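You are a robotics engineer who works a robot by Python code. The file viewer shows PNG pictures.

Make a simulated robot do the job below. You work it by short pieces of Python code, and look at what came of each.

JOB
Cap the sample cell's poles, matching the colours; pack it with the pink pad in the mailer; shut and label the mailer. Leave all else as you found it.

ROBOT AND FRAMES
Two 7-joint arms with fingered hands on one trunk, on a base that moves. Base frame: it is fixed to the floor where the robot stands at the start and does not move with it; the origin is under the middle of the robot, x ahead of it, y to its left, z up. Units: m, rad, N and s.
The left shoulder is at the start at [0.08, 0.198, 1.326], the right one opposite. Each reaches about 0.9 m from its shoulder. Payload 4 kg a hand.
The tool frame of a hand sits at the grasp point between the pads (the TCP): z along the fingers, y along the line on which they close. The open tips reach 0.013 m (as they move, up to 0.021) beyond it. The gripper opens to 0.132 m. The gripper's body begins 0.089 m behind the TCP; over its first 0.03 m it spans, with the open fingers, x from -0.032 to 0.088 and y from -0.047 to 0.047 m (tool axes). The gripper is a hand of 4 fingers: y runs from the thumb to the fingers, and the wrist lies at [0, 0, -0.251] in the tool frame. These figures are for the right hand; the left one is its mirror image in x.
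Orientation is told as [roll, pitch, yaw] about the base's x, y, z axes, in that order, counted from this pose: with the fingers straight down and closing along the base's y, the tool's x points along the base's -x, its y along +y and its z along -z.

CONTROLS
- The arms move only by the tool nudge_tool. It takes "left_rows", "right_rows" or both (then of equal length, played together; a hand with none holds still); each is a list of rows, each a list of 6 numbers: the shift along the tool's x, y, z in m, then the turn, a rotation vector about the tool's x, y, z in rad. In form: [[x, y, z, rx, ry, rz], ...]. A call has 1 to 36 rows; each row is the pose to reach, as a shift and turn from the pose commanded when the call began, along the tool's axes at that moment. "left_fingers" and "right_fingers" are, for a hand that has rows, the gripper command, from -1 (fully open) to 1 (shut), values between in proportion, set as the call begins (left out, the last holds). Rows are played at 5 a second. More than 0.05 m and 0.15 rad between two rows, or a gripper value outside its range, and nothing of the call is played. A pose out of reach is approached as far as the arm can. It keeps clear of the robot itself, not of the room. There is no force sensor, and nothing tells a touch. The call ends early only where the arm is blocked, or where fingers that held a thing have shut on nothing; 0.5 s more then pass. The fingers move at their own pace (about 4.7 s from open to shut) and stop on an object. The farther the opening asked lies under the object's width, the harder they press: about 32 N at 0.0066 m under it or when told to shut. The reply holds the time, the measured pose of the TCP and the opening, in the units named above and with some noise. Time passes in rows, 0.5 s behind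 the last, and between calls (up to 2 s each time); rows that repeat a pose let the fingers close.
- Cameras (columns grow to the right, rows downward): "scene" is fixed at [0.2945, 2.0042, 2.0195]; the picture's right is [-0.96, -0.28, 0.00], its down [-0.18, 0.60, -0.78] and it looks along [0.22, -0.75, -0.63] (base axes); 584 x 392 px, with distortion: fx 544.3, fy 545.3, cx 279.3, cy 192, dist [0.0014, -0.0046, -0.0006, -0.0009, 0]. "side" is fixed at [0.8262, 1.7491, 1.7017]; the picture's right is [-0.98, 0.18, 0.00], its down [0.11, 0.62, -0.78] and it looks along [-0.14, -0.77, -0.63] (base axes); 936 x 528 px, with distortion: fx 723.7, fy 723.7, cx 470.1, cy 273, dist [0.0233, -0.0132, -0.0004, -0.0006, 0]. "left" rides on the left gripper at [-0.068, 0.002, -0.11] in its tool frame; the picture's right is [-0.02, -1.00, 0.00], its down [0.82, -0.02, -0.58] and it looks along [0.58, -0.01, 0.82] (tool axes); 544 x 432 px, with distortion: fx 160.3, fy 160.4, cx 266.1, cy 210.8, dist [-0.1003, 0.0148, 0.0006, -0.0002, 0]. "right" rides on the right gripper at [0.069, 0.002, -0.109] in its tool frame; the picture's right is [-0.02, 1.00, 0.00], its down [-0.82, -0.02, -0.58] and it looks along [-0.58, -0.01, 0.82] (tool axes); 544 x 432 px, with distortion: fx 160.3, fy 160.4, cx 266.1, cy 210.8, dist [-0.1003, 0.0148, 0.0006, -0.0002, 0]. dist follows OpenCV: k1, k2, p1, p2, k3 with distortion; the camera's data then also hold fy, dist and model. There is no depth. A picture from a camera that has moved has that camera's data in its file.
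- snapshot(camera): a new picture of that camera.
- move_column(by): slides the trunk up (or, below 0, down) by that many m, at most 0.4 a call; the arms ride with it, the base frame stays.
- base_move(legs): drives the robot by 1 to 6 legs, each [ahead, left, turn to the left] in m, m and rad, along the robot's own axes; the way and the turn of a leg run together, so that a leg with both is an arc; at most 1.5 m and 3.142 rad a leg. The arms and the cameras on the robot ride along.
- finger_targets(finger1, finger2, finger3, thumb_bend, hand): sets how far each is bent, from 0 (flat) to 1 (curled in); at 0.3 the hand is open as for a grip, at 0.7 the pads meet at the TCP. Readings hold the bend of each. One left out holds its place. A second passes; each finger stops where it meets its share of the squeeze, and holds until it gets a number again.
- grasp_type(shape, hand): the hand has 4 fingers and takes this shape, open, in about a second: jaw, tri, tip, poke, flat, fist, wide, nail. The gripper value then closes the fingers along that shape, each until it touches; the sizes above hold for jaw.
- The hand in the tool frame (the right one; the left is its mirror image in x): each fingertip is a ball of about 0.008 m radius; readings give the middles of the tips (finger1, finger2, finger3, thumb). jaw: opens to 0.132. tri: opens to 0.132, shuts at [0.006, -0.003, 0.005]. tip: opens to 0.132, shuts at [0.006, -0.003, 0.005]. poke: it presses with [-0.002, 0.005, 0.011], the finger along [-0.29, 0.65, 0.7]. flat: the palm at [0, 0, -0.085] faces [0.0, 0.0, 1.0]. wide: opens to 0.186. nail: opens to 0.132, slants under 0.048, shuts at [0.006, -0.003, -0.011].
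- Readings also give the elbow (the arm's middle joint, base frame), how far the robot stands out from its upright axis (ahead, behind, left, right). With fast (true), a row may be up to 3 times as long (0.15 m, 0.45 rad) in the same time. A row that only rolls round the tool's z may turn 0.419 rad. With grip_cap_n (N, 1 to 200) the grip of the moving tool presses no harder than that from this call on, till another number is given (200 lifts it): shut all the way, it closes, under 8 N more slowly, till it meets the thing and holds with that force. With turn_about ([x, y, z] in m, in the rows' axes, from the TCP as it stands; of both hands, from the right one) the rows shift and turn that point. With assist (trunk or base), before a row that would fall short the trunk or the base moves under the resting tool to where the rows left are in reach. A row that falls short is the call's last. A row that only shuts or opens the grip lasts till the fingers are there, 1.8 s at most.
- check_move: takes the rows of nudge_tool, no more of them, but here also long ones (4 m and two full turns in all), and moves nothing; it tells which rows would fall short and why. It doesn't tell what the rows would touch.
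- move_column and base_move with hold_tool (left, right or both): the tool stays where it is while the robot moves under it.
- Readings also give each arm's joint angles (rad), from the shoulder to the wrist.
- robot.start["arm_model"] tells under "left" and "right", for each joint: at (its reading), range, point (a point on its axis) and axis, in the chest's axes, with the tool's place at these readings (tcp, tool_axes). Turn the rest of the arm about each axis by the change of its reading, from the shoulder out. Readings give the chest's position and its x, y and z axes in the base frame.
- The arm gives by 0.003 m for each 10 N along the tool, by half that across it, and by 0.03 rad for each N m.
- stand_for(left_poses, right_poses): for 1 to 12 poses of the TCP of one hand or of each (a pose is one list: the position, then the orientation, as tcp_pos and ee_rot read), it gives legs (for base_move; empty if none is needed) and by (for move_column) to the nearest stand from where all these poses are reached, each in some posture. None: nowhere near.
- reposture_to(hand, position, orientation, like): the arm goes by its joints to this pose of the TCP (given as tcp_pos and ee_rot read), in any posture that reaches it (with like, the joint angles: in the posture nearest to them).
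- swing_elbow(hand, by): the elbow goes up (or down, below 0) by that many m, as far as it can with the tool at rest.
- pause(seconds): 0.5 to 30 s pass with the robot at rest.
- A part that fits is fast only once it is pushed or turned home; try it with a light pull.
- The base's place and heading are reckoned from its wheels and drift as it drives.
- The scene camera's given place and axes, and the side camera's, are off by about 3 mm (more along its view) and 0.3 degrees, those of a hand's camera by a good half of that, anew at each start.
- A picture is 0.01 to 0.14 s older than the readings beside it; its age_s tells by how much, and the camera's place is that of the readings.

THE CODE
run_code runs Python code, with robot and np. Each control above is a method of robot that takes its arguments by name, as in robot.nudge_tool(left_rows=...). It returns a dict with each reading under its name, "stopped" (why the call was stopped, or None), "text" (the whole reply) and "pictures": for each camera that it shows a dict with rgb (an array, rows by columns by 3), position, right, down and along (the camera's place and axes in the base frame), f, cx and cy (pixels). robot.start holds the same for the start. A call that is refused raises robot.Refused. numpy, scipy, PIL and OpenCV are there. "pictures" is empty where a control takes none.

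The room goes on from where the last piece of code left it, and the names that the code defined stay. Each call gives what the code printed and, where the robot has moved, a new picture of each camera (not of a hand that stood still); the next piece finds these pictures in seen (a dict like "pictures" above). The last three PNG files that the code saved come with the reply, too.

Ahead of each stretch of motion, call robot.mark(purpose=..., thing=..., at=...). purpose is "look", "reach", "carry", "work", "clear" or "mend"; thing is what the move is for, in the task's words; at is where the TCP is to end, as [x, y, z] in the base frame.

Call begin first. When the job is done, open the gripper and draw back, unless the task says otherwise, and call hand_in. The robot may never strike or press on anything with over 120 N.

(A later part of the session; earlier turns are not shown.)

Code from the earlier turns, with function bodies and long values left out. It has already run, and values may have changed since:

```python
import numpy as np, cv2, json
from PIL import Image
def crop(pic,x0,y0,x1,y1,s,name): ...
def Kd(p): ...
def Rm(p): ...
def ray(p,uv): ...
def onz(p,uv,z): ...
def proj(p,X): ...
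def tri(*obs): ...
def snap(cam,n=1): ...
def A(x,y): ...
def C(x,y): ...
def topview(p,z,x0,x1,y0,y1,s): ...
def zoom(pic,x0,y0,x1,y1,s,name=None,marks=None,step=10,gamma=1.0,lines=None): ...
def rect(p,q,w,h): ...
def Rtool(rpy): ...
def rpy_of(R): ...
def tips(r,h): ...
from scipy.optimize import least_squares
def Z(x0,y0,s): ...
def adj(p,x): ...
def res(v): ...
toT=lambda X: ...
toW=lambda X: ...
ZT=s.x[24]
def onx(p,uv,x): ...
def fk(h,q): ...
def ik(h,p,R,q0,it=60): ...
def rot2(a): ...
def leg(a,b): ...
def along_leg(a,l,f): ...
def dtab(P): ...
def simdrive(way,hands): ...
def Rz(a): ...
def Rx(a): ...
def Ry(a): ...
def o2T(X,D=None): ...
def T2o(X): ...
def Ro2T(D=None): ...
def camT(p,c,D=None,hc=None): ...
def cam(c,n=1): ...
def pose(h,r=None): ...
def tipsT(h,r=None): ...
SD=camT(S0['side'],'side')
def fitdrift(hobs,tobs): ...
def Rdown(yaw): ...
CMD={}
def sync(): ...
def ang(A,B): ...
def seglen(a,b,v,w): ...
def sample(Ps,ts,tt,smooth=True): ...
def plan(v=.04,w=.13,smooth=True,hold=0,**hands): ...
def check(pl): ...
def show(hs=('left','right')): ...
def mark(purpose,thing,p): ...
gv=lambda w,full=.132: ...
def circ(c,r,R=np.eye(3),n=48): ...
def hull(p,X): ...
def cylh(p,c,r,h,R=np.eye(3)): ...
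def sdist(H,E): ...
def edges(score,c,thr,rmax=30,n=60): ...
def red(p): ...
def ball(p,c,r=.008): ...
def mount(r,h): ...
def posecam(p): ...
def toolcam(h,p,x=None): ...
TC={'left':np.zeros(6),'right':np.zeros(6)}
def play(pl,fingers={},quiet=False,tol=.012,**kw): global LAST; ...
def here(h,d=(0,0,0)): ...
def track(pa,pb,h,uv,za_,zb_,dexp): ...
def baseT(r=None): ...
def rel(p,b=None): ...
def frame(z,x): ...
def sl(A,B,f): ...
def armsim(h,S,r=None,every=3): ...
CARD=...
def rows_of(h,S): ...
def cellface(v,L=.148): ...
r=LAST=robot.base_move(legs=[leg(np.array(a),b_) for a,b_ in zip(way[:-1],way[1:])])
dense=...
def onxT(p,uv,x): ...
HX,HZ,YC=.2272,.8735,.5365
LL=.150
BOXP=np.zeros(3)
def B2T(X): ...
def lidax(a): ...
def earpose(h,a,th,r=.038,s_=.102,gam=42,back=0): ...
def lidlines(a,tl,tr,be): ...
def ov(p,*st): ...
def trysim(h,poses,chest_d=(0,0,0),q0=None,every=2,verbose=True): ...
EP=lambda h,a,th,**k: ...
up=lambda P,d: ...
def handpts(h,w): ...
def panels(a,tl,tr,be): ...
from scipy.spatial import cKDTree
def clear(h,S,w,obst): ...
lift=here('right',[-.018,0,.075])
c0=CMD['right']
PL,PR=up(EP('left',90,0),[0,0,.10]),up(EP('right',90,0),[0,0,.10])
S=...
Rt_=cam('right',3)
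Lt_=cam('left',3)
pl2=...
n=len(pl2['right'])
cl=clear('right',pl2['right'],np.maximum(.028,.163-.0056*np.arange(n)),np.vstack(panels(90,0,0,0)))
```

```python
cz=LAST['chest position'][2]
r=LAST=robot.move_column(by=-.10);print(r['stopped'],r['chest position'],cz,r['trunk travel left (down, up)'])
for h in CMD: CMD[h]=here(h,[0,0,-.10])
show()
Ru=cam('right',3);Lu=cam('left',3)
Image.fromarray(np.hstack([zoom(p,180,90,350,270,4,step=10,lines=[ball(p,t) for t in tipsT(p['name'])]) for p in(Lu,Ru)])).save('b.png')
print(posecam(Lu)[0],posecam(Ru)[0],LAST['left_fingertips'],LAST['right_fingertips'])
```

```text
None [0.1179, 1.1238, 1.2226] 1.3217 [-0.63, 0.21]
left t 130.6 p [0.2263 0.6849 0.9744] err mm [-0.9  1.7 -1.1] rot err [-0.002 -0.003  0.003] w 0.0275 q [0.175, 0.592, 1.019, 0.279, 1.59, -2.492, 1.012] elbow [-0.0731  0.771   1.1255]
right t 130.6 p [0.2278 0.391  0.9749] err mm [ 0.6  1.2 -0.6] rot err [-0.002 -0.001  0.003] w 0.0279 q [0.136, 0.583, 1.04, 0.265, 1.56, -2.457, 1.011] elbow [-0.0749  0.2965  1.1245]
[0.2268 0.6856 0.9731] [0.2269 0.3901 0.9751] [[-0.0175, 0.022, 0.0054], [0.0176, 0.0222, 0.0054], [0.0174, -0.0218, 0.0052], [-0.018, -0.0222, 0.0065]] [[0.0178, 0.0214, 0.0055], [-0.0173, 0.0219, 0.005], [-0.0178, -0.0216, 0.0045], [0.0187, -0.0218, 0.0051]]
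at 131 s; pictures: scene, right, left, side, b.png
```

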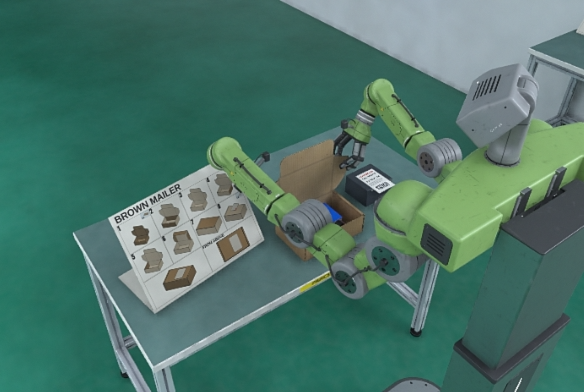

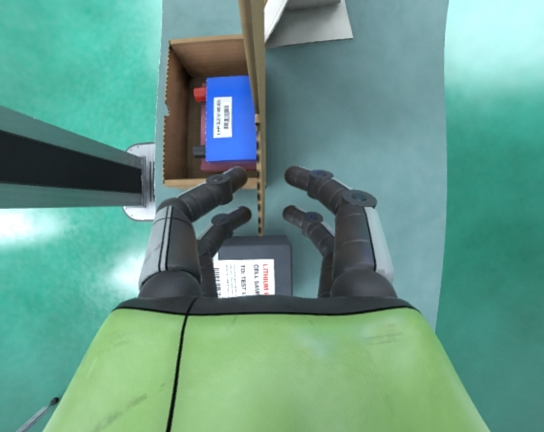

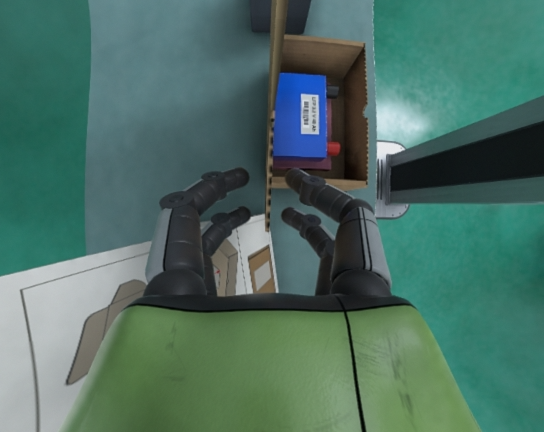

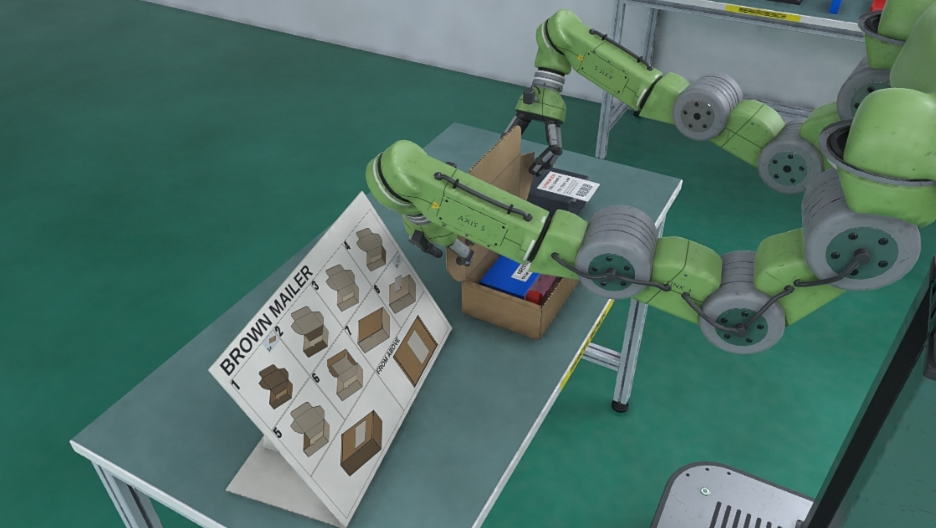

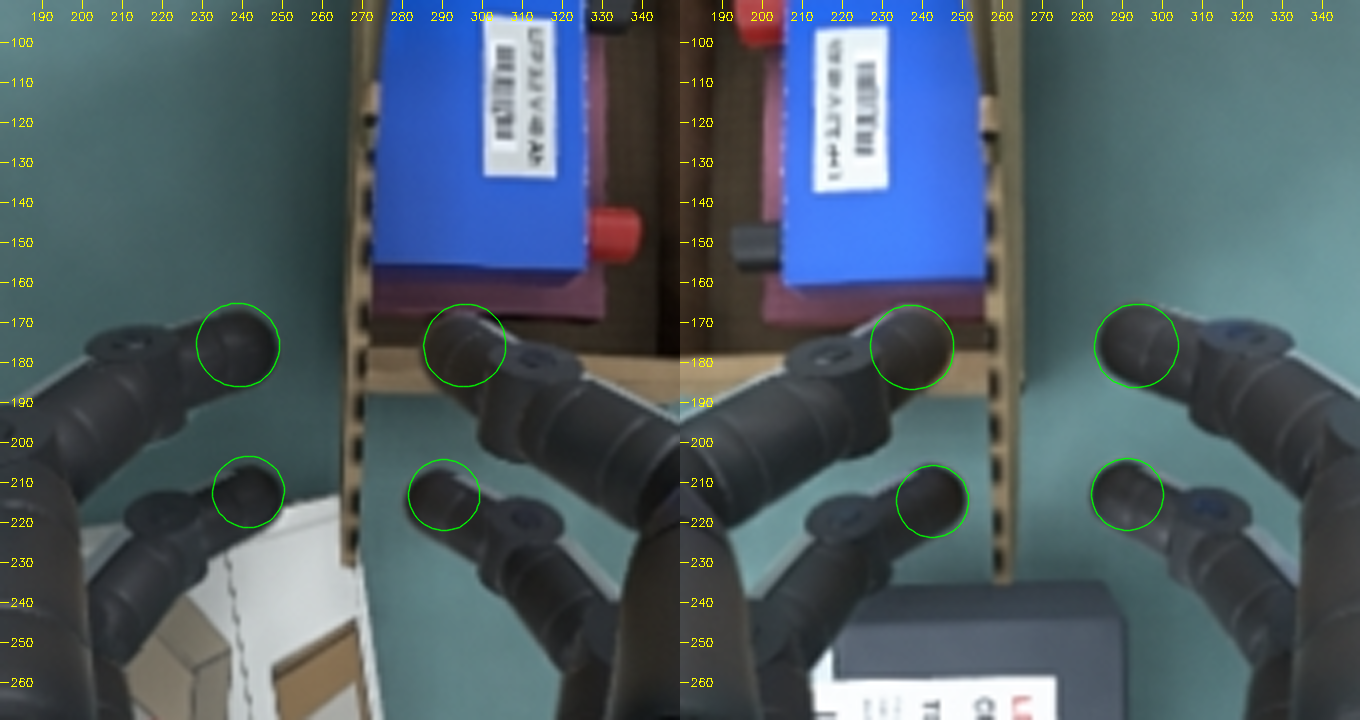

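```python
ttl=np.array([[-.018,.022,.005],[.018,.022,.005],[.018,-.022,.005],[-.018,-.022,.005]])
zl=Z(180,90,4)
uvl=np.array([zl(237,349),zl(247,494),zl(442,496),zl(461,352)])
s_=least_squares(lambda x:np.r_[((proj(toolcam('left',Lu,x),ttl)-uvl)/.5).ravel(),x[:3]/.003,x[3:]/.0017],np.zeros(6));TC['left']=s_.x;print(s_.x,s_.fun)
def camC(p,P=None):
    h=p['name'];t=toolcam(h,p);q=dict(t);x,R=P or CMD[h];q['position']=x+R@t['position']
    for k in('right','down','along'): q[k]=R@t[k]
    return q
Lc,Rc=camC(Lu),camC(Ru)
for n,c,u,z in[('L flaproot',Lc,(372,84),1.0245),('L tip',Lc,(349,567),.9955),('L wall out',Lc,(400,394),.876),('L wall in',Lc,(400,351),.876),('L wall out f',Lc,(660,398),.876),('L back out',Lc,(341,385),.876),
 ('R flaproot',Rc,(310,96),1.0245),('R tip',Rc,(323,586),.9955),('R wall out',Rc,(290,393),.876),('R wall in',Rc,(290,350),.876),('R wall out f',Rc,(15,397),.876),('R back out',Rc,(345,385),.876)]: print(n,onz(c,zl(*u),z))
for c,us in[(Lc,[(368,189),(365,42)]),(Rc,[(163,187),(168,39)])]: print([onz(c,u,.876) for u in us])
```

```text
[ 0.0008 -0.0002 -0.0007  0.0006  0.0007 -0.0006] [ 0.1225 -1.1283  0.6989  0.399  -0.4904  1.1884 -0.234  -0.1471  0.2702 -0.0702 -0.2481  0.3392  0.4303 -0.3574]
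L flaproot [0.2256 0.6376 1.0245]
L tip [0.2267 0.706  0.9955]
L wall out [0.2068 0.6631 0.876 ]
L wall in [0.2071 0.6476 0.876 ]
L wall out f [0.1096 0.6617 0.876 ]
L back out [0.2282 0.6604 0.876 ]
R flaproot [0.2241 0.4322 1.0245]
R tip [0.2232 0.3645 0.9955]
R wall out [0.2065 0.41   0.876 ]
R wall in [0.2067 0.4253 0.876 ]
R wall out f [0.1048 0.4113 0.876 ]
R back out [0.2261 0.4124 0.876 ]
[array([0.0718, 0.6602, 0.876 ]), array([0.0701, 0.4183, 0.876 ])]
[array([0.0722, 0.4152, 0.876 ]), array([0.0733, 0.6553, 0.876 ])]
at 131 s; pictures: none, as the robot has not moved
```

```python
OFF={'left':np.array([-.0010,-.0007,.001]),'right':np.array([-.0035,-.0012,.0005])}
EC=lambda h,a,th,**k:up(EP(h,a,th,**k),OFF[h])
HB=('left','right')
play(plan(**{h:[EC(h,90,0)] for h in HB},hold=6),fingers={h:1 for h in HB},grip_cap_n=8)
print(LAST['left_fingertips'],LAST['right_fingertips'])
pl={h:[EC(h,90,t) for t in np.linspace(0,97,18)[1:]] for h in HB}
if 'every row' in check(pl)['text']:
    mark('work',"mailer lid's side flaps",pl['right'][-1][0])
    play(pl)
print(LAST['left_fingertips'],LAST['right_fingertips'])
sd2=cam('side',3);zoom(sd2,430,110,630,350,4.5,'a.png',lines=ov(sd2,90,97,97,0));
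```

```text
left t 133.0 p [0.2255 0.6847 0.9733] err mm [-0.7  2.2 -3.2] rot err [-0.002 -0.002  0.002] w 0.0 q [0.175, 0.578, 1.037, 0.278, 1.593, -2.496, 1.018] elbow [-0.0766  0.768   1.1261]
right t 133.0 p [0.2229 0.391  0.9752] err mm [-0.8  2.4 -0.8] rot err [-0.002 -0.     0.004] w 0.0001 q [0.136, 0.562, 1.068, 0.262, 1.567, -2.466, 1.018] elbow [-0.0784  0.2938  1.1266]
[[-0.018, 0.0083, 0.0049], [0.0173, 0.0086, 0.0052], [0.0177, -0.0068, 0.0036], [-0.0181, -0.0062, 0.0048]] [[0.0174, 0.0083, 0.0046], [-0.0175, 0.0072, 0.0048], [-0.0177, -0.0066, 0.0045], [0.019, -0.0069, 0.0048]]
check 17 every row is in reach
left fingertips at the last pose, as now bent (base frame): [[0.651, 0.808, 0.981], [0.627, 0.825, 0.961], [0.618, 0.813, 0.962], [0.643, 0.796, 0.981]]
right fingertips at the last pose, as now bent (base frame): [[0.499, 0.641, 0.982], [0.48, 0.664, 0.962], [0.491, 0.674, 0.962], [0.511, 0.651, 0.983]]
left t 137.0 p [0.186  0.6405 0.9759] err mm [-0.5  2.9 -0.6] rot err [ 0.002  0.007 -0.001] w 0.0 q [-0.262, -0.347, 1.682, 0.799, 0.429, -1.948, 2.527] elbow [-0.222   0.6949  1.0534]
right t 137.0 p [0.1841 0.4335 0.9745] err mm [ 0.1  0.  -1.5] rot err [-0.001  0.004  0.002] w 0.0001 q [-0.309, -0.323, 1.656, 0.806, 0.415, -1.96, 2.566] elbow [-0.2195  0.3675  1.0559]
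[[-0.0175, 0.0074, 0.0048], [0.0173, 0.0086, 0.0052], [0.0181, -0.0066, 0.0033], [-0.0185, -0.0071, 0.0051]] [[0.0183, 0.0072, 0.005], [-0.0181, 0.0082, 0.0045], [-0.0173, -0.0064, 0.0049], [0.0179, -0.0074, 0.005]]
at 137 s; pictures: scene, right, left, side, a.png
```

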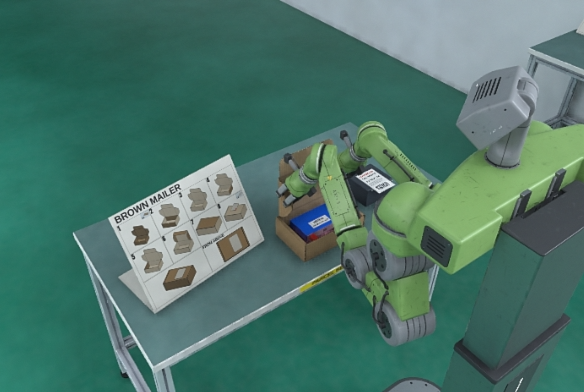

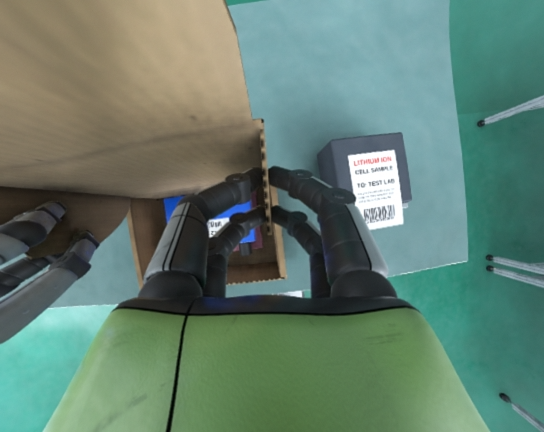

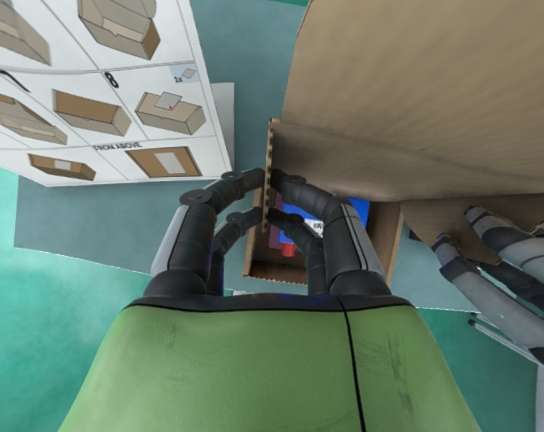

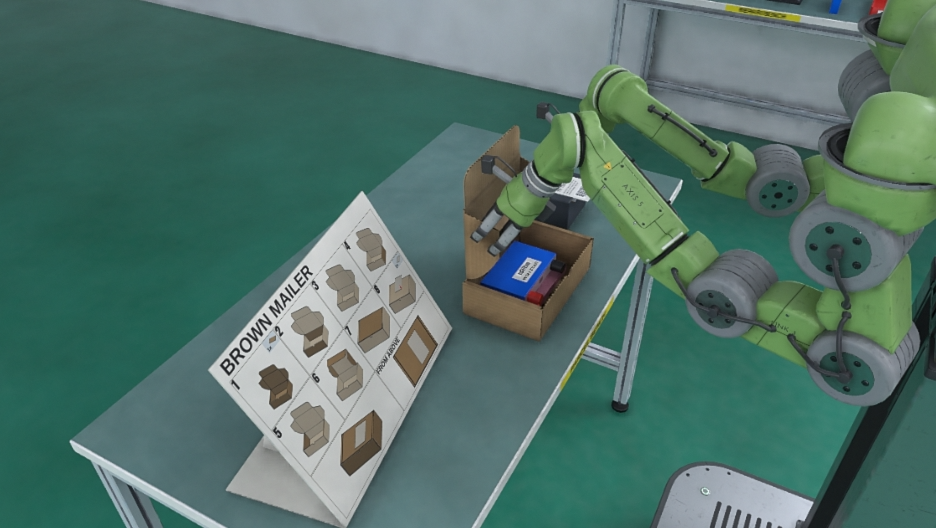

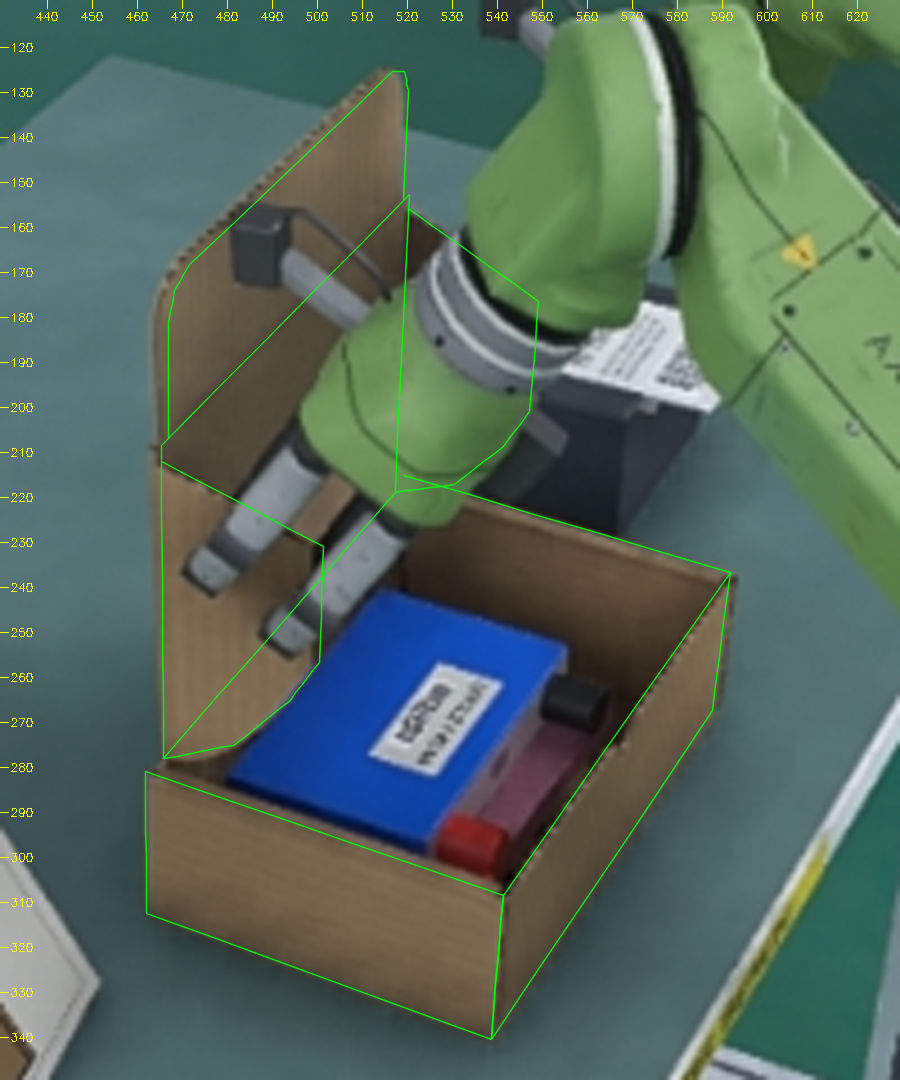

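```python
def boxedges(p):
    f=p['rgb'].astype(float);sc_=(f[...,0]-f[...,2])/(f.sum(2)+10)
    return sc_
def shift(pa,pb,x0,y0,x1,y1):
    a=cv2.cvtColor(pa['rgb'],cv2.COLOR_RGB2GRAY).astype(np.float32);b_=cv2.cvtColor(pb['rgb'],cv2.COLOR_RGB2GRAY).astype(np.float32)
    a=boxedges(pa).astype(np.float32);b_=boxedges(pb).astype(np.float32)
    M=np.eye(2,3,dtype=np.float32);c,M=cv2.findTransformECC(a[y0:y1,x0:x1],b_[y0:y1,x0:x1],M,cv2.MOTION_TRANSLATION,(3,100,1e-6),None,3);return round(c,3),M[:,2]
def boxshift(p):
    for n,r_,uv,z in[('BL',(452,295,490,330),(462,312),ZT),('FL',(515,320,560,350),(538.5,340),ZT),('FR',(575,228,602,280),(592,237),.875)]:
        try: c,d=shift(SD,p,*r_);print(n,c,d,np.round((onz(SD,np.array(uv)+d,z)-onz(SD,uv,z))*1e3,1))
        except Exception as e: print(n,'n/a')
boxshift(sd2)
Ru=cam('right',3);Lu=cam('left',3);Lc,Rc=camC(Lu),camC(Ru)
def ovo(p,*st): return [proj(p,dense(l,6)+OFF[p['name']]) for l in lidlines(*st)]
Image.fromarray(np.hstack([zoom(Lc,220,100,500,310,2.5,step=20,lines=ovo(Lc,90,97,97,0),gamma=.7),zoom(Rc,40,100,320,310,2.5,step=20,lines=ovo(Rc,90,97,97,0),gamma=.7)])).save('a.png')
Image.fromarray(np.hstack([zoom(Lc,370,180,480,310,6,gamma=.6),zoom(Rc,60,180,170,310,6,gamma=.6)])).save('b.png')
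```

```text
BL 1.0 [0.7917 0.717 ] [-2.3  1.   0. ]
FL 1.0 [0.7421 0.9095] [-2.1  1.5  0. ]
FR 0.998 [1.3274 0.8551] [-3.3  1.4  0. ]
at 137 s; pictures: a.png, b.png
```

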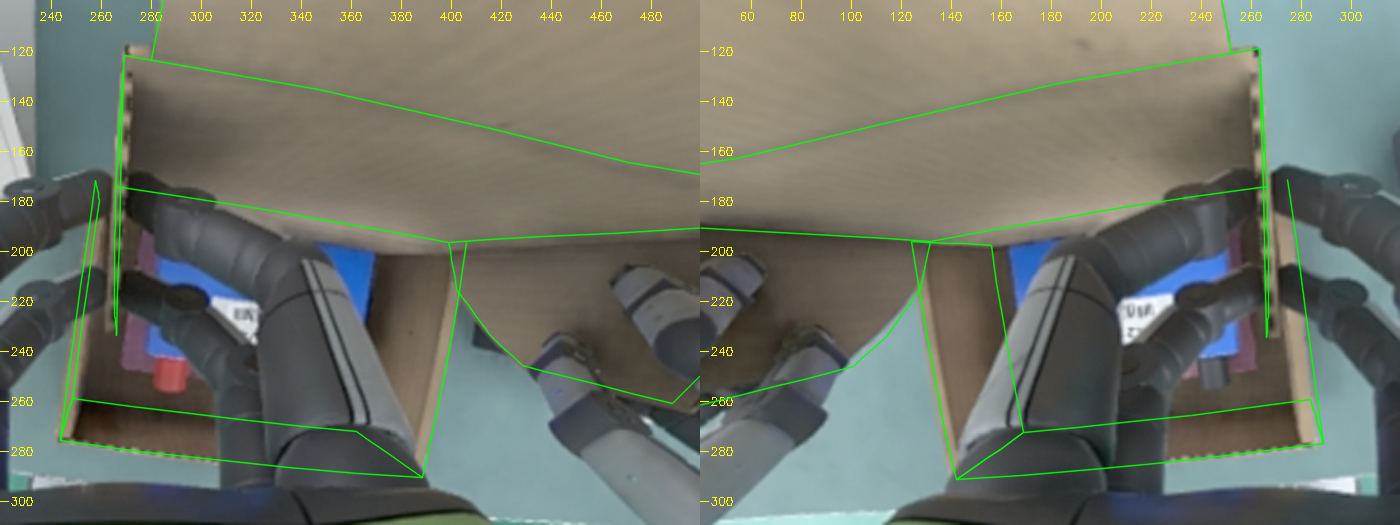

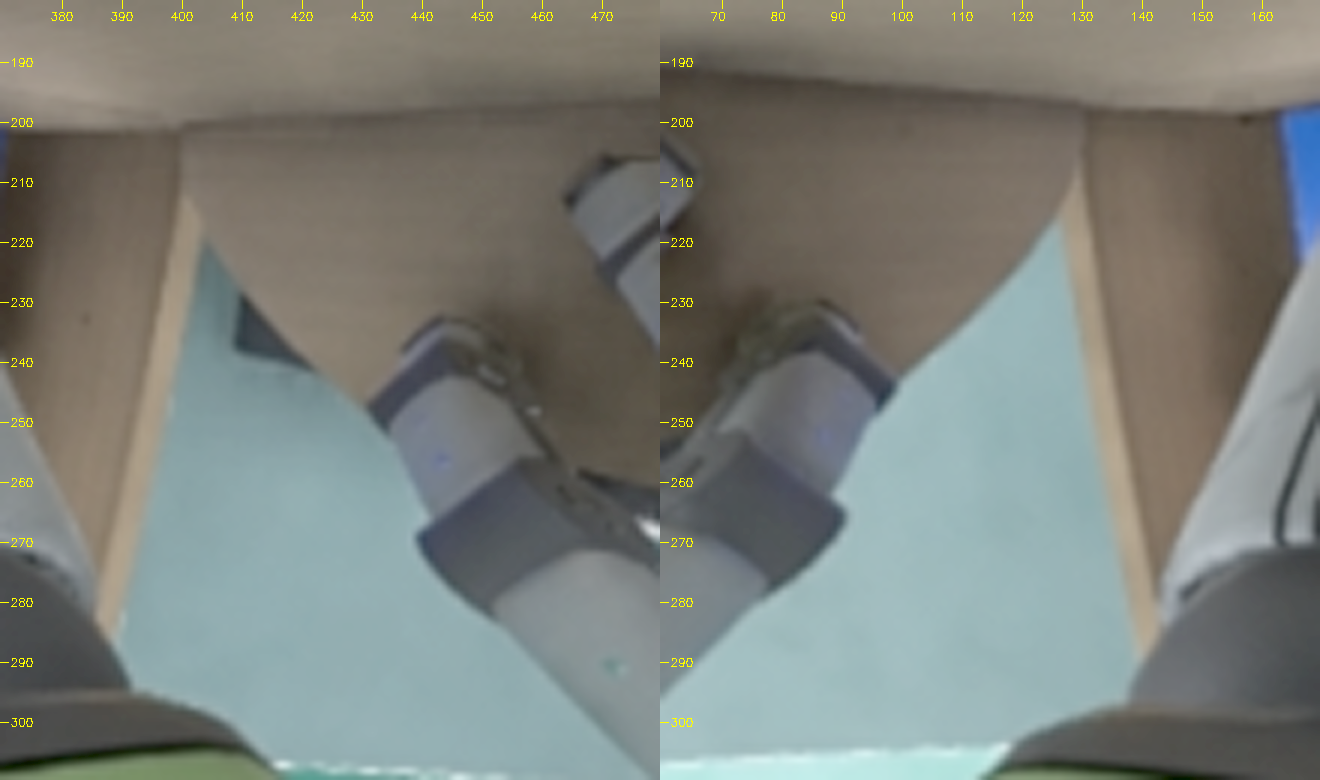

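```python
E0={h:CMD[h] for h in HB}
def lidrot(h,a):
    pv=np.array([HX-.002,0,HZ])+OFF[h]*[1,0,1];M=Ry(-np.radians(91-a));p,R=E0[h];return (M@(p-pv)+pv,M@R)
pl={h:[lidrot(h,a) for a in np.linspace(91,45,12)[1:]] for h in HB}
if 'every row' in check(pl)['text']:
    mark('work',"mailer lid",pl['right'][-1][0])
    play(pl)
sd2=cam('side',3);boxshift(sd2)
BOXP[:]=[-.0027,.0013,-.004]
zoom(sd2,430,150,650,350,5,'a.png',lines=ov(sd2,45,97,97,0))
Ru=cam('right',3);Lu=cam('left',3)
Image.fromarray(np.hstack([zoom(Lu,200,0,544,310,2,step=20,lines=ov(Lu,45,97,97,0),gamma=.7),zoom(Ru,0,0,344,310,2,step=20,lines=ov(Ru,45,97,97,0),gamma=.7)])).save('b.png')
```

```text
check 11 every row is in reach
left fingertips at the last pose, as now bent (base frame): [[0.598, 0.854, 0.933], [0.591, 0.856, 0.898], [0.582, 0.846, 0.899], [0.589, 0.843, 0.934]]
right fingertips at the last pose, as now bent (base frame): [[0.447, 0.689, 0.934], [0.444, 0.695, 0.899], [0.454, 0.705, 0.9], [0.457, 0.698, 0.935]]
left t 140.3 p [0.1239 0.6402 0.9176] err mm [-0.7  2.6 -0.6] rot err [-0.002  0.005 -0.001] w 0.0 q [-0.456, -0.801, 0.867, 1.724, -0.712, -0.78, 2.772] elbow [-0.397   0.7571  0.9344]
right t 140.3 p [0.1214 0.4343 0.9198] err mm [-0.7  0.9  2.1] rot err [-0.002  0.002  0.003] w 0.0001 q [-0.529, -0.899, 1.061, 1.573, -0.824, -0.803, 2.911] elbow [-0.3895  0.2965  0.9531]
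BL 1.0 [1.0249 0.736 ] [-2.7  0.9  0. ]
FL 0.999 [0.9942 1.1002] [-2.7  1.7  0. ]
FR n/a
at 140 s; pictures: scene, right, left, side, a.png, b.png
```

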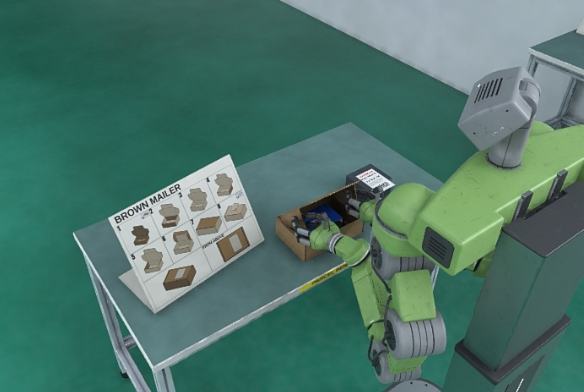

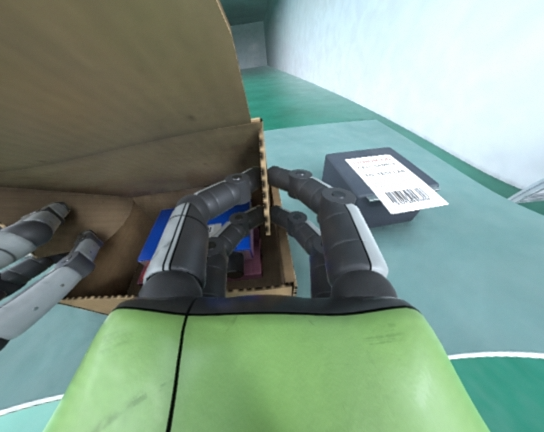

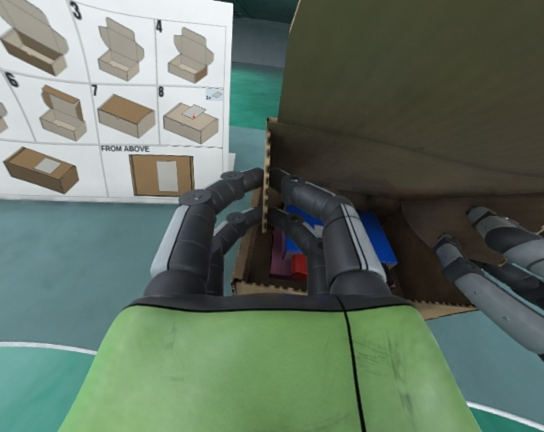

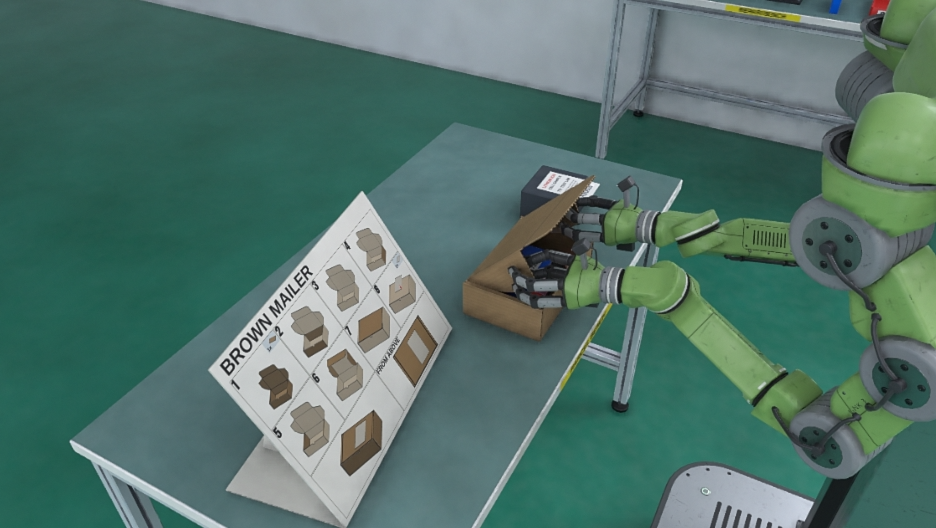

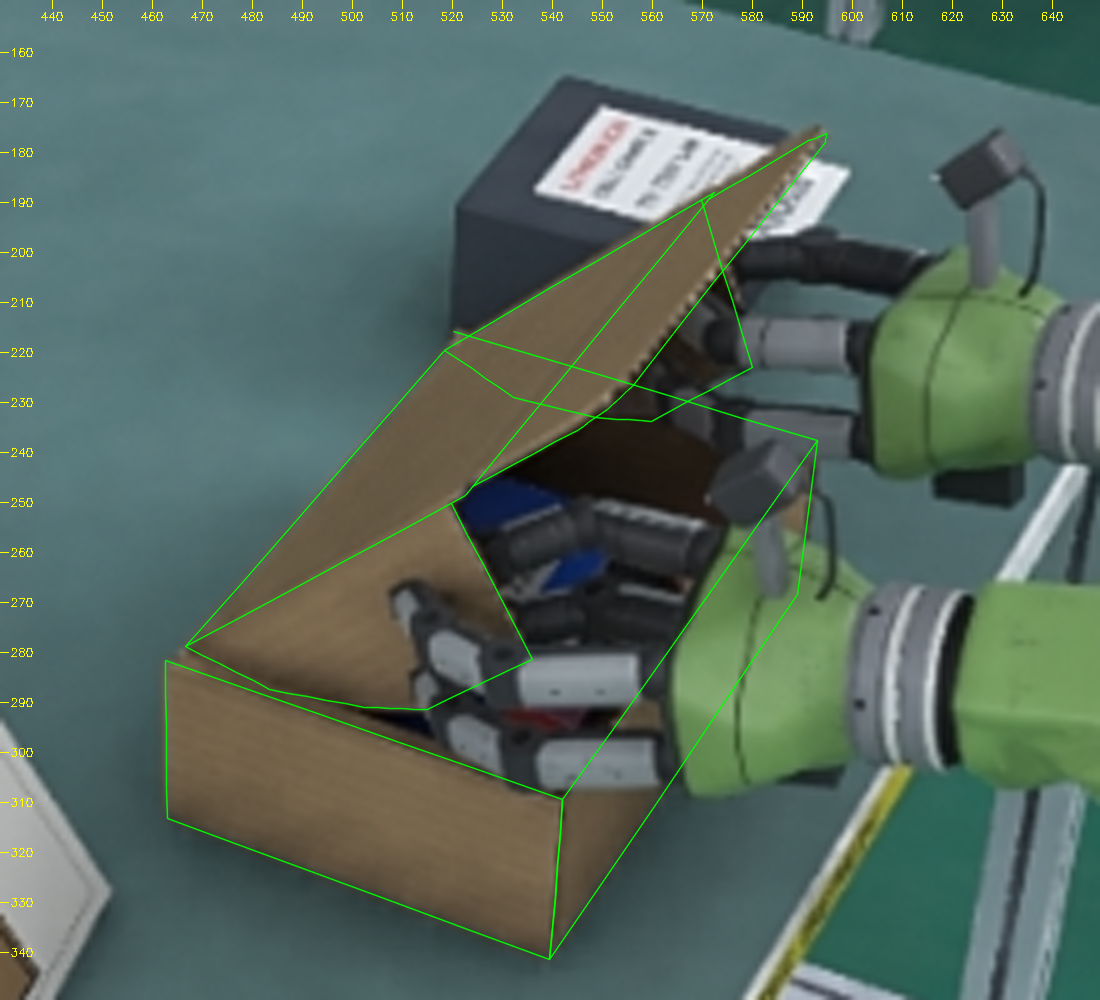

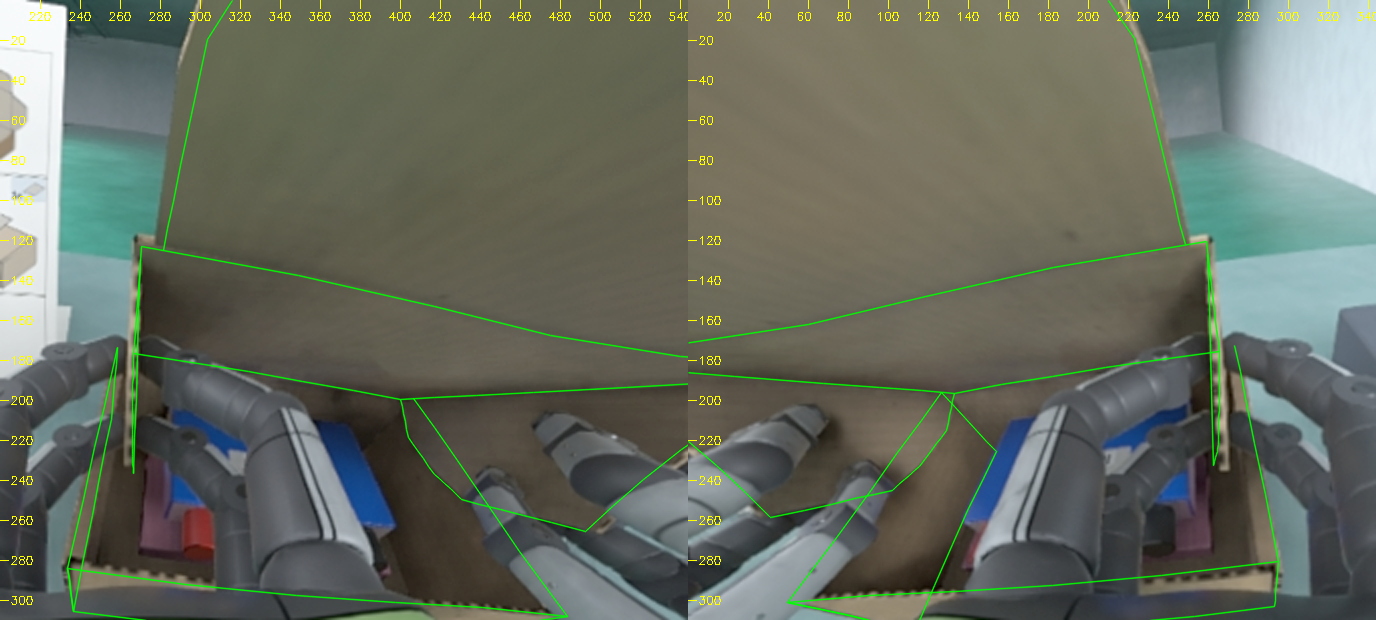

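```python
def Rfwd(h,eps,yaw=0):
    e=np.radians(eps);sg=1 if h=='right' else -1;return Rz(np.radians(yaw))@frame([np.cos(e),0,-np.sin(e)],sg*np.array([np.sin(e),0,np.cos(e)]))
def flappose(a,be,d,eps,y=.58,gap=0,yaw=0):
    u,n=lidax(a);ps=np.radians(a-be);f=np.array([-np.cos(ps),0,np.sin(ps)]);m=np.array([np.sin(ps),0,np.cos(ps)])
    B=B2T(np.array([HX,y,HZ])+u*LL+f*d+m*(.0093+gap));R=Rfwd('left',eps,yaw)
    return B-R@[.018,0,.005],R
p0,R0l=CMD['left']
A1=(p0-R0l[:,2]*.045+[0,.003,0],R0l)
wayA=[A1,([.052,.635,.965],Rfwd('left',25,-3)),([.047,.61,1.03],Rfwd('left',50)),([.075,.59,1.062],Rfwd('left',62)),flappose(45.5,0,.05,62,gap=.006)]
wayB=[A1,([.078,.705,.94],Rfwd('left',28,-5)),([.10,.70,1.02],Rfwd('left',58,-5)),([.11,.64,1.05],Rfwd('left',62)),flappose(45.5,0,.05,62,gap=.006)]
ph1=[flappose(45.5,b_,.05-.004*b_/55,62-12*b_/55) for b_ in np.linspace(0,55,7)]
ph2=[flappose(45.5-12.5*t,55+52*t,.046-.004*t,50-38*t) for t in np.linspace(0,1,9)[1:]]
for wy in(wayA,wayB):
    S=plan(left=wy,v=[.012,.03,.035,.03,.02])['left'];print(clear('left',S,.016,np.vstack(panels(45.5,90,97,0))))
    check({'left':S+ph1});o=trysim('left',S+ph1+ph2,every=4)
```

```text
[-1  0  4  9 21 37 27 16  5  5 20 15 10  7]
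check 21 left hand would fall short: row 12, 13 (row 12: joint 3, 7 at its end (1 is at the shoulder); short by 0.015 m and 0.07 rad; another posture of the arm reaches the last pose; with assist the robot looks for a place from which the rows are in reach)
left fingertips at the last pose, as now bent (base frame): [[0.536, 0.833, 1.004], [0.515, 0.851, 0.981], [0.505, 0.841, 0.982], [0.527, 0.822, 1.004]]
left 0 [-0.48 -0.82  0.85  1.75 -0.74 -0.79  2.81] 0.0 [-0.4   0.76  0.94]
left 4 [-0.53 -1.04  0.96  1.92 -0.55 -0.91  2.66] 0.0001 [-0.44  0.79  0.96]
left 8 [-0.48 -1.02  1.53  1.8   0.26 -1.87  2.51] 0.0 [-0.36  0.74  1.  ]
left 12 [-0.43 -0.3   1.65  1.13  0.92 -2.69  3.  ] 0.0044 [-0.22  0.67  1.06]
left 16 [-0.46 -0.35  1.46  1.37  0.78 -2.56  2.9 ] 0.0 [-0.23  0.68  1.02]
left 20 [-0.51 -0.43  1.21  1.69  0.52 -2.31  2.74] 0.0 [-0.27  0.69  0.97]
left 24 [-0.64 -0.56  0.78  2.06 -0.05 -1.67  2.56] 0.0 [-0.34  0.74  0.92]
left 28 [-0.72 -0.59  0.47  2.08 -0.66 -1.08  2.74] 0.0 [-0.39  0.78  0.91]
[-1  4  8 10  8 33 41 26 15 23 21 12 15 15 13  7]
check 23 every row is in reach
left fingertips at the last pose, as now bent (base frame): [[0.536, 0.833, 1.004], [0.515, 0.851, 0.981], [0.505, 0.841, 0.982], [0.527, 0.822, 1.004]]
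left 0 [-0.49 -0.84  0.85  1.77 -0.75 -0.81  2.83] 0.0 [-0.41  0.77  0.94]
left 4 [-0.34 -1.09  1.03  1.87 -0.35 -0.76  2.38] 0.0 [-0.45  0.77  0.97]
left 8 [-0.02 -1.01  1.59  1.64  0.58 -1.74  2.06] 0.0 [-0.35  0.73  1.01]
left 12 [-0.26 -0.31  1.63  1.17  1.   -2.69  2.88] 0.0 [-0.22  0.69  1.05]
left 16 [-0.42 -0.27  1.56  1.16  0.89 -2.64  2.96] 0.0001 [-0.22  0.67  1.05]
left 20 [-0.49 -0.4   1.34  1.55  0.65 -2.45  2.83] 0.0 [-0.25  0.68  0.99]
left 24 [-0.58 -0.49  0.98  1.93  0.23 -2.    2.61] 0.0 [-0.31  0.71  0.94]
left 28 [-0.69 -0.59  0.61  2.1  -0.34 -1.35  2.6 ] 0.0 [-0.37  0.76  0.91]
left 30 [-0.72 -0.59  0.46  2.08 -0.66 -1.08  2.74] 0.0 [-0.39  0.78  0.91]
at 140 s; pictures: scene, side
```

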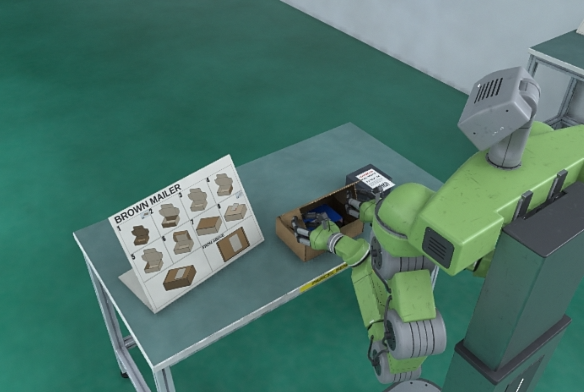

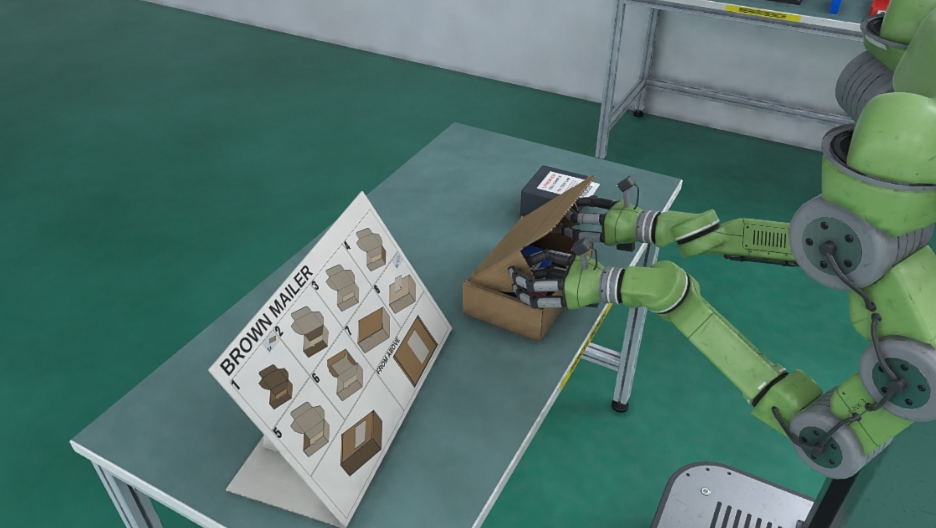

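```python
YF=.595
A1=(p0-R0l[:,2]*.055+[0,.004,0],R0l)
wayB=[(p0-R0l[:,2]*.004+[0,.003,0],R0l),A1,([.072,.712,.945],Rfwd('left',28,-5)),([.098,.708,1.025],Rfwd('left',54,-5)),([.108,.65,1.055],Rfwd('left',57)),flappose(45.5,0,.05,57,y=YF,gap=.006)]
S=plan(left=wayB,v=[.002,.016,.03,.035,.03,.02])['left'];print(clear('left',S,.018,np.vstack(panels(45.5,88,97,0))))
ph1=[flappose(45.5,b_,.05-.004*b_/52,57-9*b_/52,y=YF) for b_ in np.linspace(0,52,8)]
if 'every row' in check({'left':S+ph1})['text']:
    mark('reach',"mailer lid's front flap",S[-1][0])
    play(plan(left=[here('left')]),fingers={'left':gv(.018,.186)})
    sd3=cam('side',3)
    mark('work',"mailer lid's front flap",ph1[-1][0])
    play({'left':S[1:]+ph1})
show(['right'])
sd2=cam('side',3);boxshift(sd2)
Image.fromarray(np.hstack([zoom(sd3,450,160,620,350,4),zoom(sd2,450,160,620,350,4,lines=ov(sd2,45.5,90,97,52))])).save('a.png')
Ru=cam('right',3);Lu=cam('left',3)
Image.fromarray(np.hstack([zoom(Lu,150,0,500,310,2,step=20,lines=ov(Lu,45.5,90,97,52),gamma=.7),zoom(Ru,0,0,344,310,2,step=20,lines=ov(Ru,45.5,90,97,52),gamma=.7)])).save('b.png')
```

```text
[ 0  1  1  3 13 18 18 43 44 28 27 32 20 17 17 15  7]
check 25 every row is in reach
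left fingertips at the last pose, as now bent (base frame): [[0.545, 0.844, 1.007], [0.525, 0.862, 0.983], [0.516, 0.852, 0.984], [0.536, 0.834, 1.007]]
left t 142.5 p [0.1237 0.6409 0.9184] err mm [-0.9  3.3  0.2] rot err [-0.003  0.002 -0.002] w 0.0177 q [-0.454, -0.796, 0.86, 1.723, -0.721, -0.773, 2.779] elbow [-0.3954  0.7615  0.936 ]
left t 147.9 p [0.0821 0.5985 1.0017] err mm [-0.8  1.9  1.4] rot err [-0.003  0.     0.001] w 0.0165 q [-0.478, -0.567, 1.33, 1.688, 0.459, -2.203, 2.658] elbow [-0.284   0.7001  0.9751]
right t 147.9 p [0.1221 0.434  0.9158] err mm [-0.   0.6 -1.9] rot err [-0.004  0.     0.001] w 0.0001 q [-0.527, -0.916, 1.094, 1.546, -0.841, -0.792, 2.923] elbow [-0.3895  0.2965  0.9531]
BL 1.0 [0.9004 0.7035] [-2.4  0.9  0. ]
FL 0.998 [1.1809 0.2225] [-2.1 -0.5  0. ]
FR 0.943 [-1.7606  6.3707] [-4.6 21.   0. ]
at 148 s; pictures: scene, right, left, side, a.png, b.png
```

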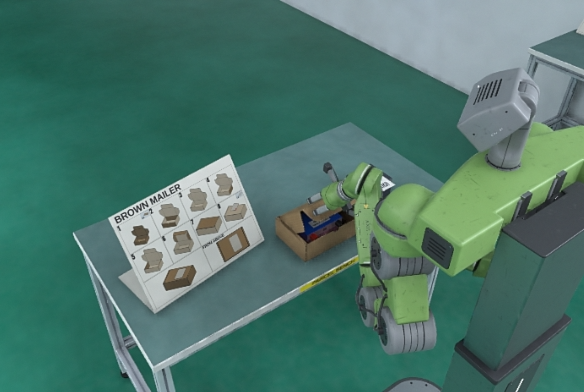

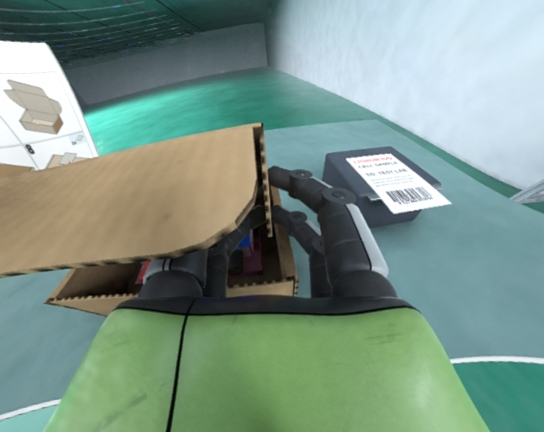

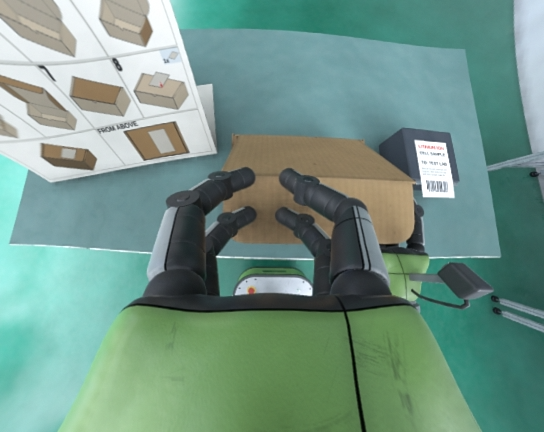

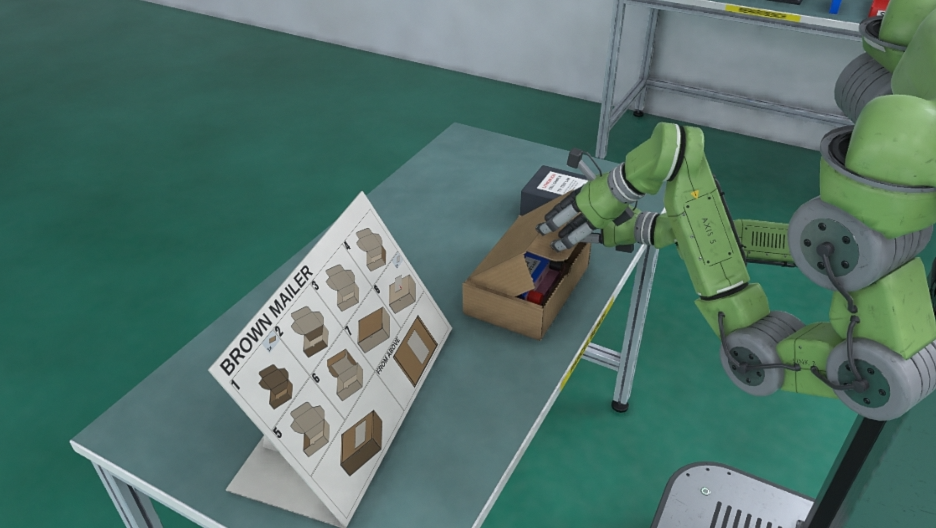

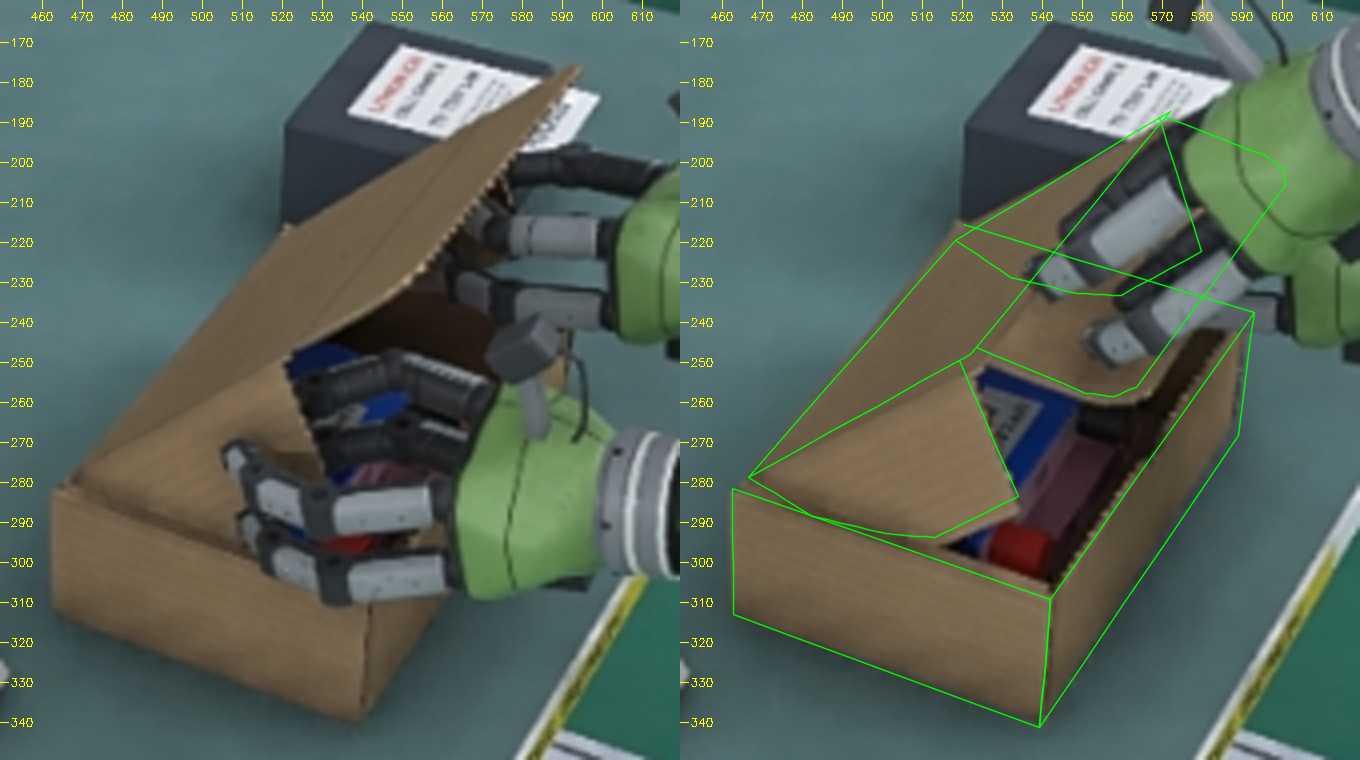

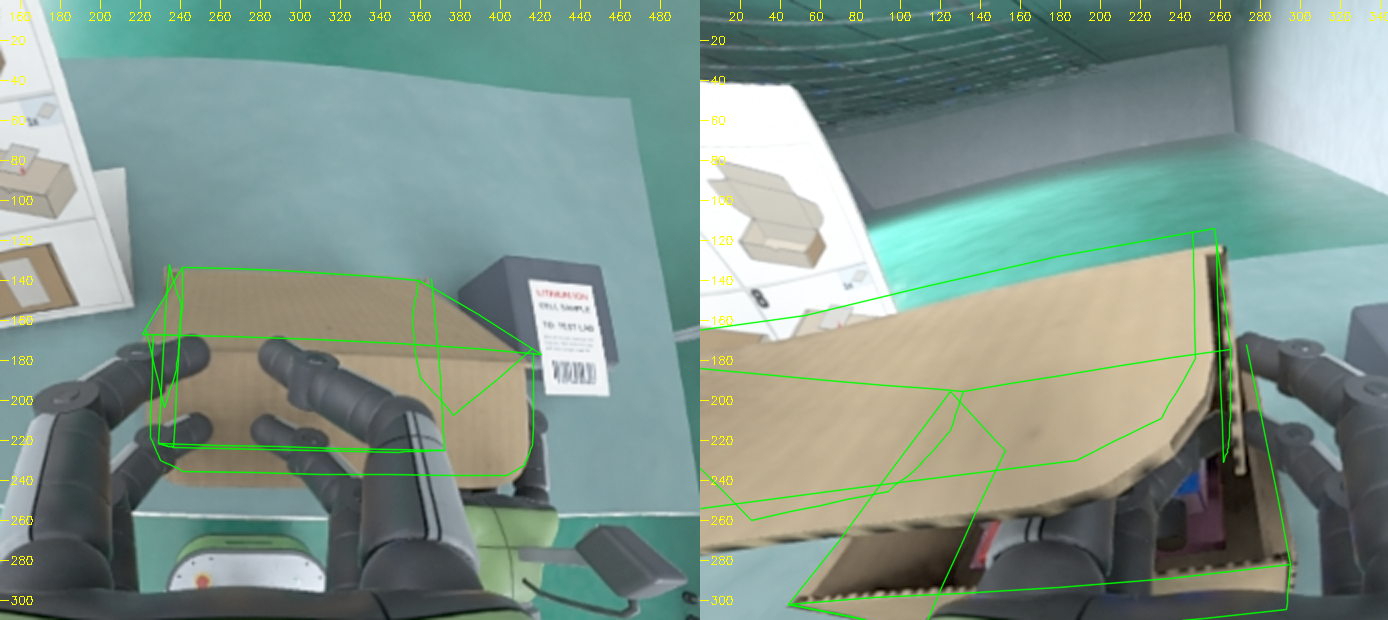

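```python
zs=Z(450,160,4);zL=Z(150,0,2);zR=Z(0,0,2)
print('flap root R',tri((Ru,zR(505,250)),(Lu,zL(526,363))))
print('flap root L',tri((sd2,zs(301,365)),(Lu,zL(165,348))))
zoom(sd2,450,225,610,350,8,'a.png',lines=ov(sd2,42,90,97,48),gamma=.8)
zoom(Lu,210,120,440,260,5.5,'b.png',lines=ov(Lu,42,90,97,48),gamma=.8)
sc2=cam('scene',4);zoom(sc2,265,160,380,270,9,'c.png',lines=ov(sc2,42,90,97,48),gamma=.8)
print(tipsT('left'),LAST['left_fingertips'],LAST['right_fingertips'],posecam(Lu)[0],posecam(Ru)[0])
```

```text
flap root R (array([0.1154, 0.4351, 0.9754]), [0.0011467969063925628, 0.0011467969063925303])
flap root L (array([0.1178, 0.6353, 0.9687]), [0.0007799013198591899, 0.0007799013198593106])
[[0.0987 0.6154 1.0099]
 [0.0724 0.6145 0.9862]
 [0.0721 0.5826 0.9856]
 [0.0997 0.5814 1.0095]] [[-0.0179, 0.0169, 0.005], [0.0175, 0.0161, 0.005], [0.0182, -0.0158, 0.0053], [-0.0183, -0.0171, 0.006]] [[0.0183, 0.0072, 0.005], [-0.0182, 0.0083, 0.0053], [-0.0179, -0.0061, 0.0067], [0.0181, -0.0073, 0.0054]] [0.0838 0.5997 1.0005] [0.1221 0.4339 0.9154]
at 148 s; pictures: a.png, b.png, c.png
```

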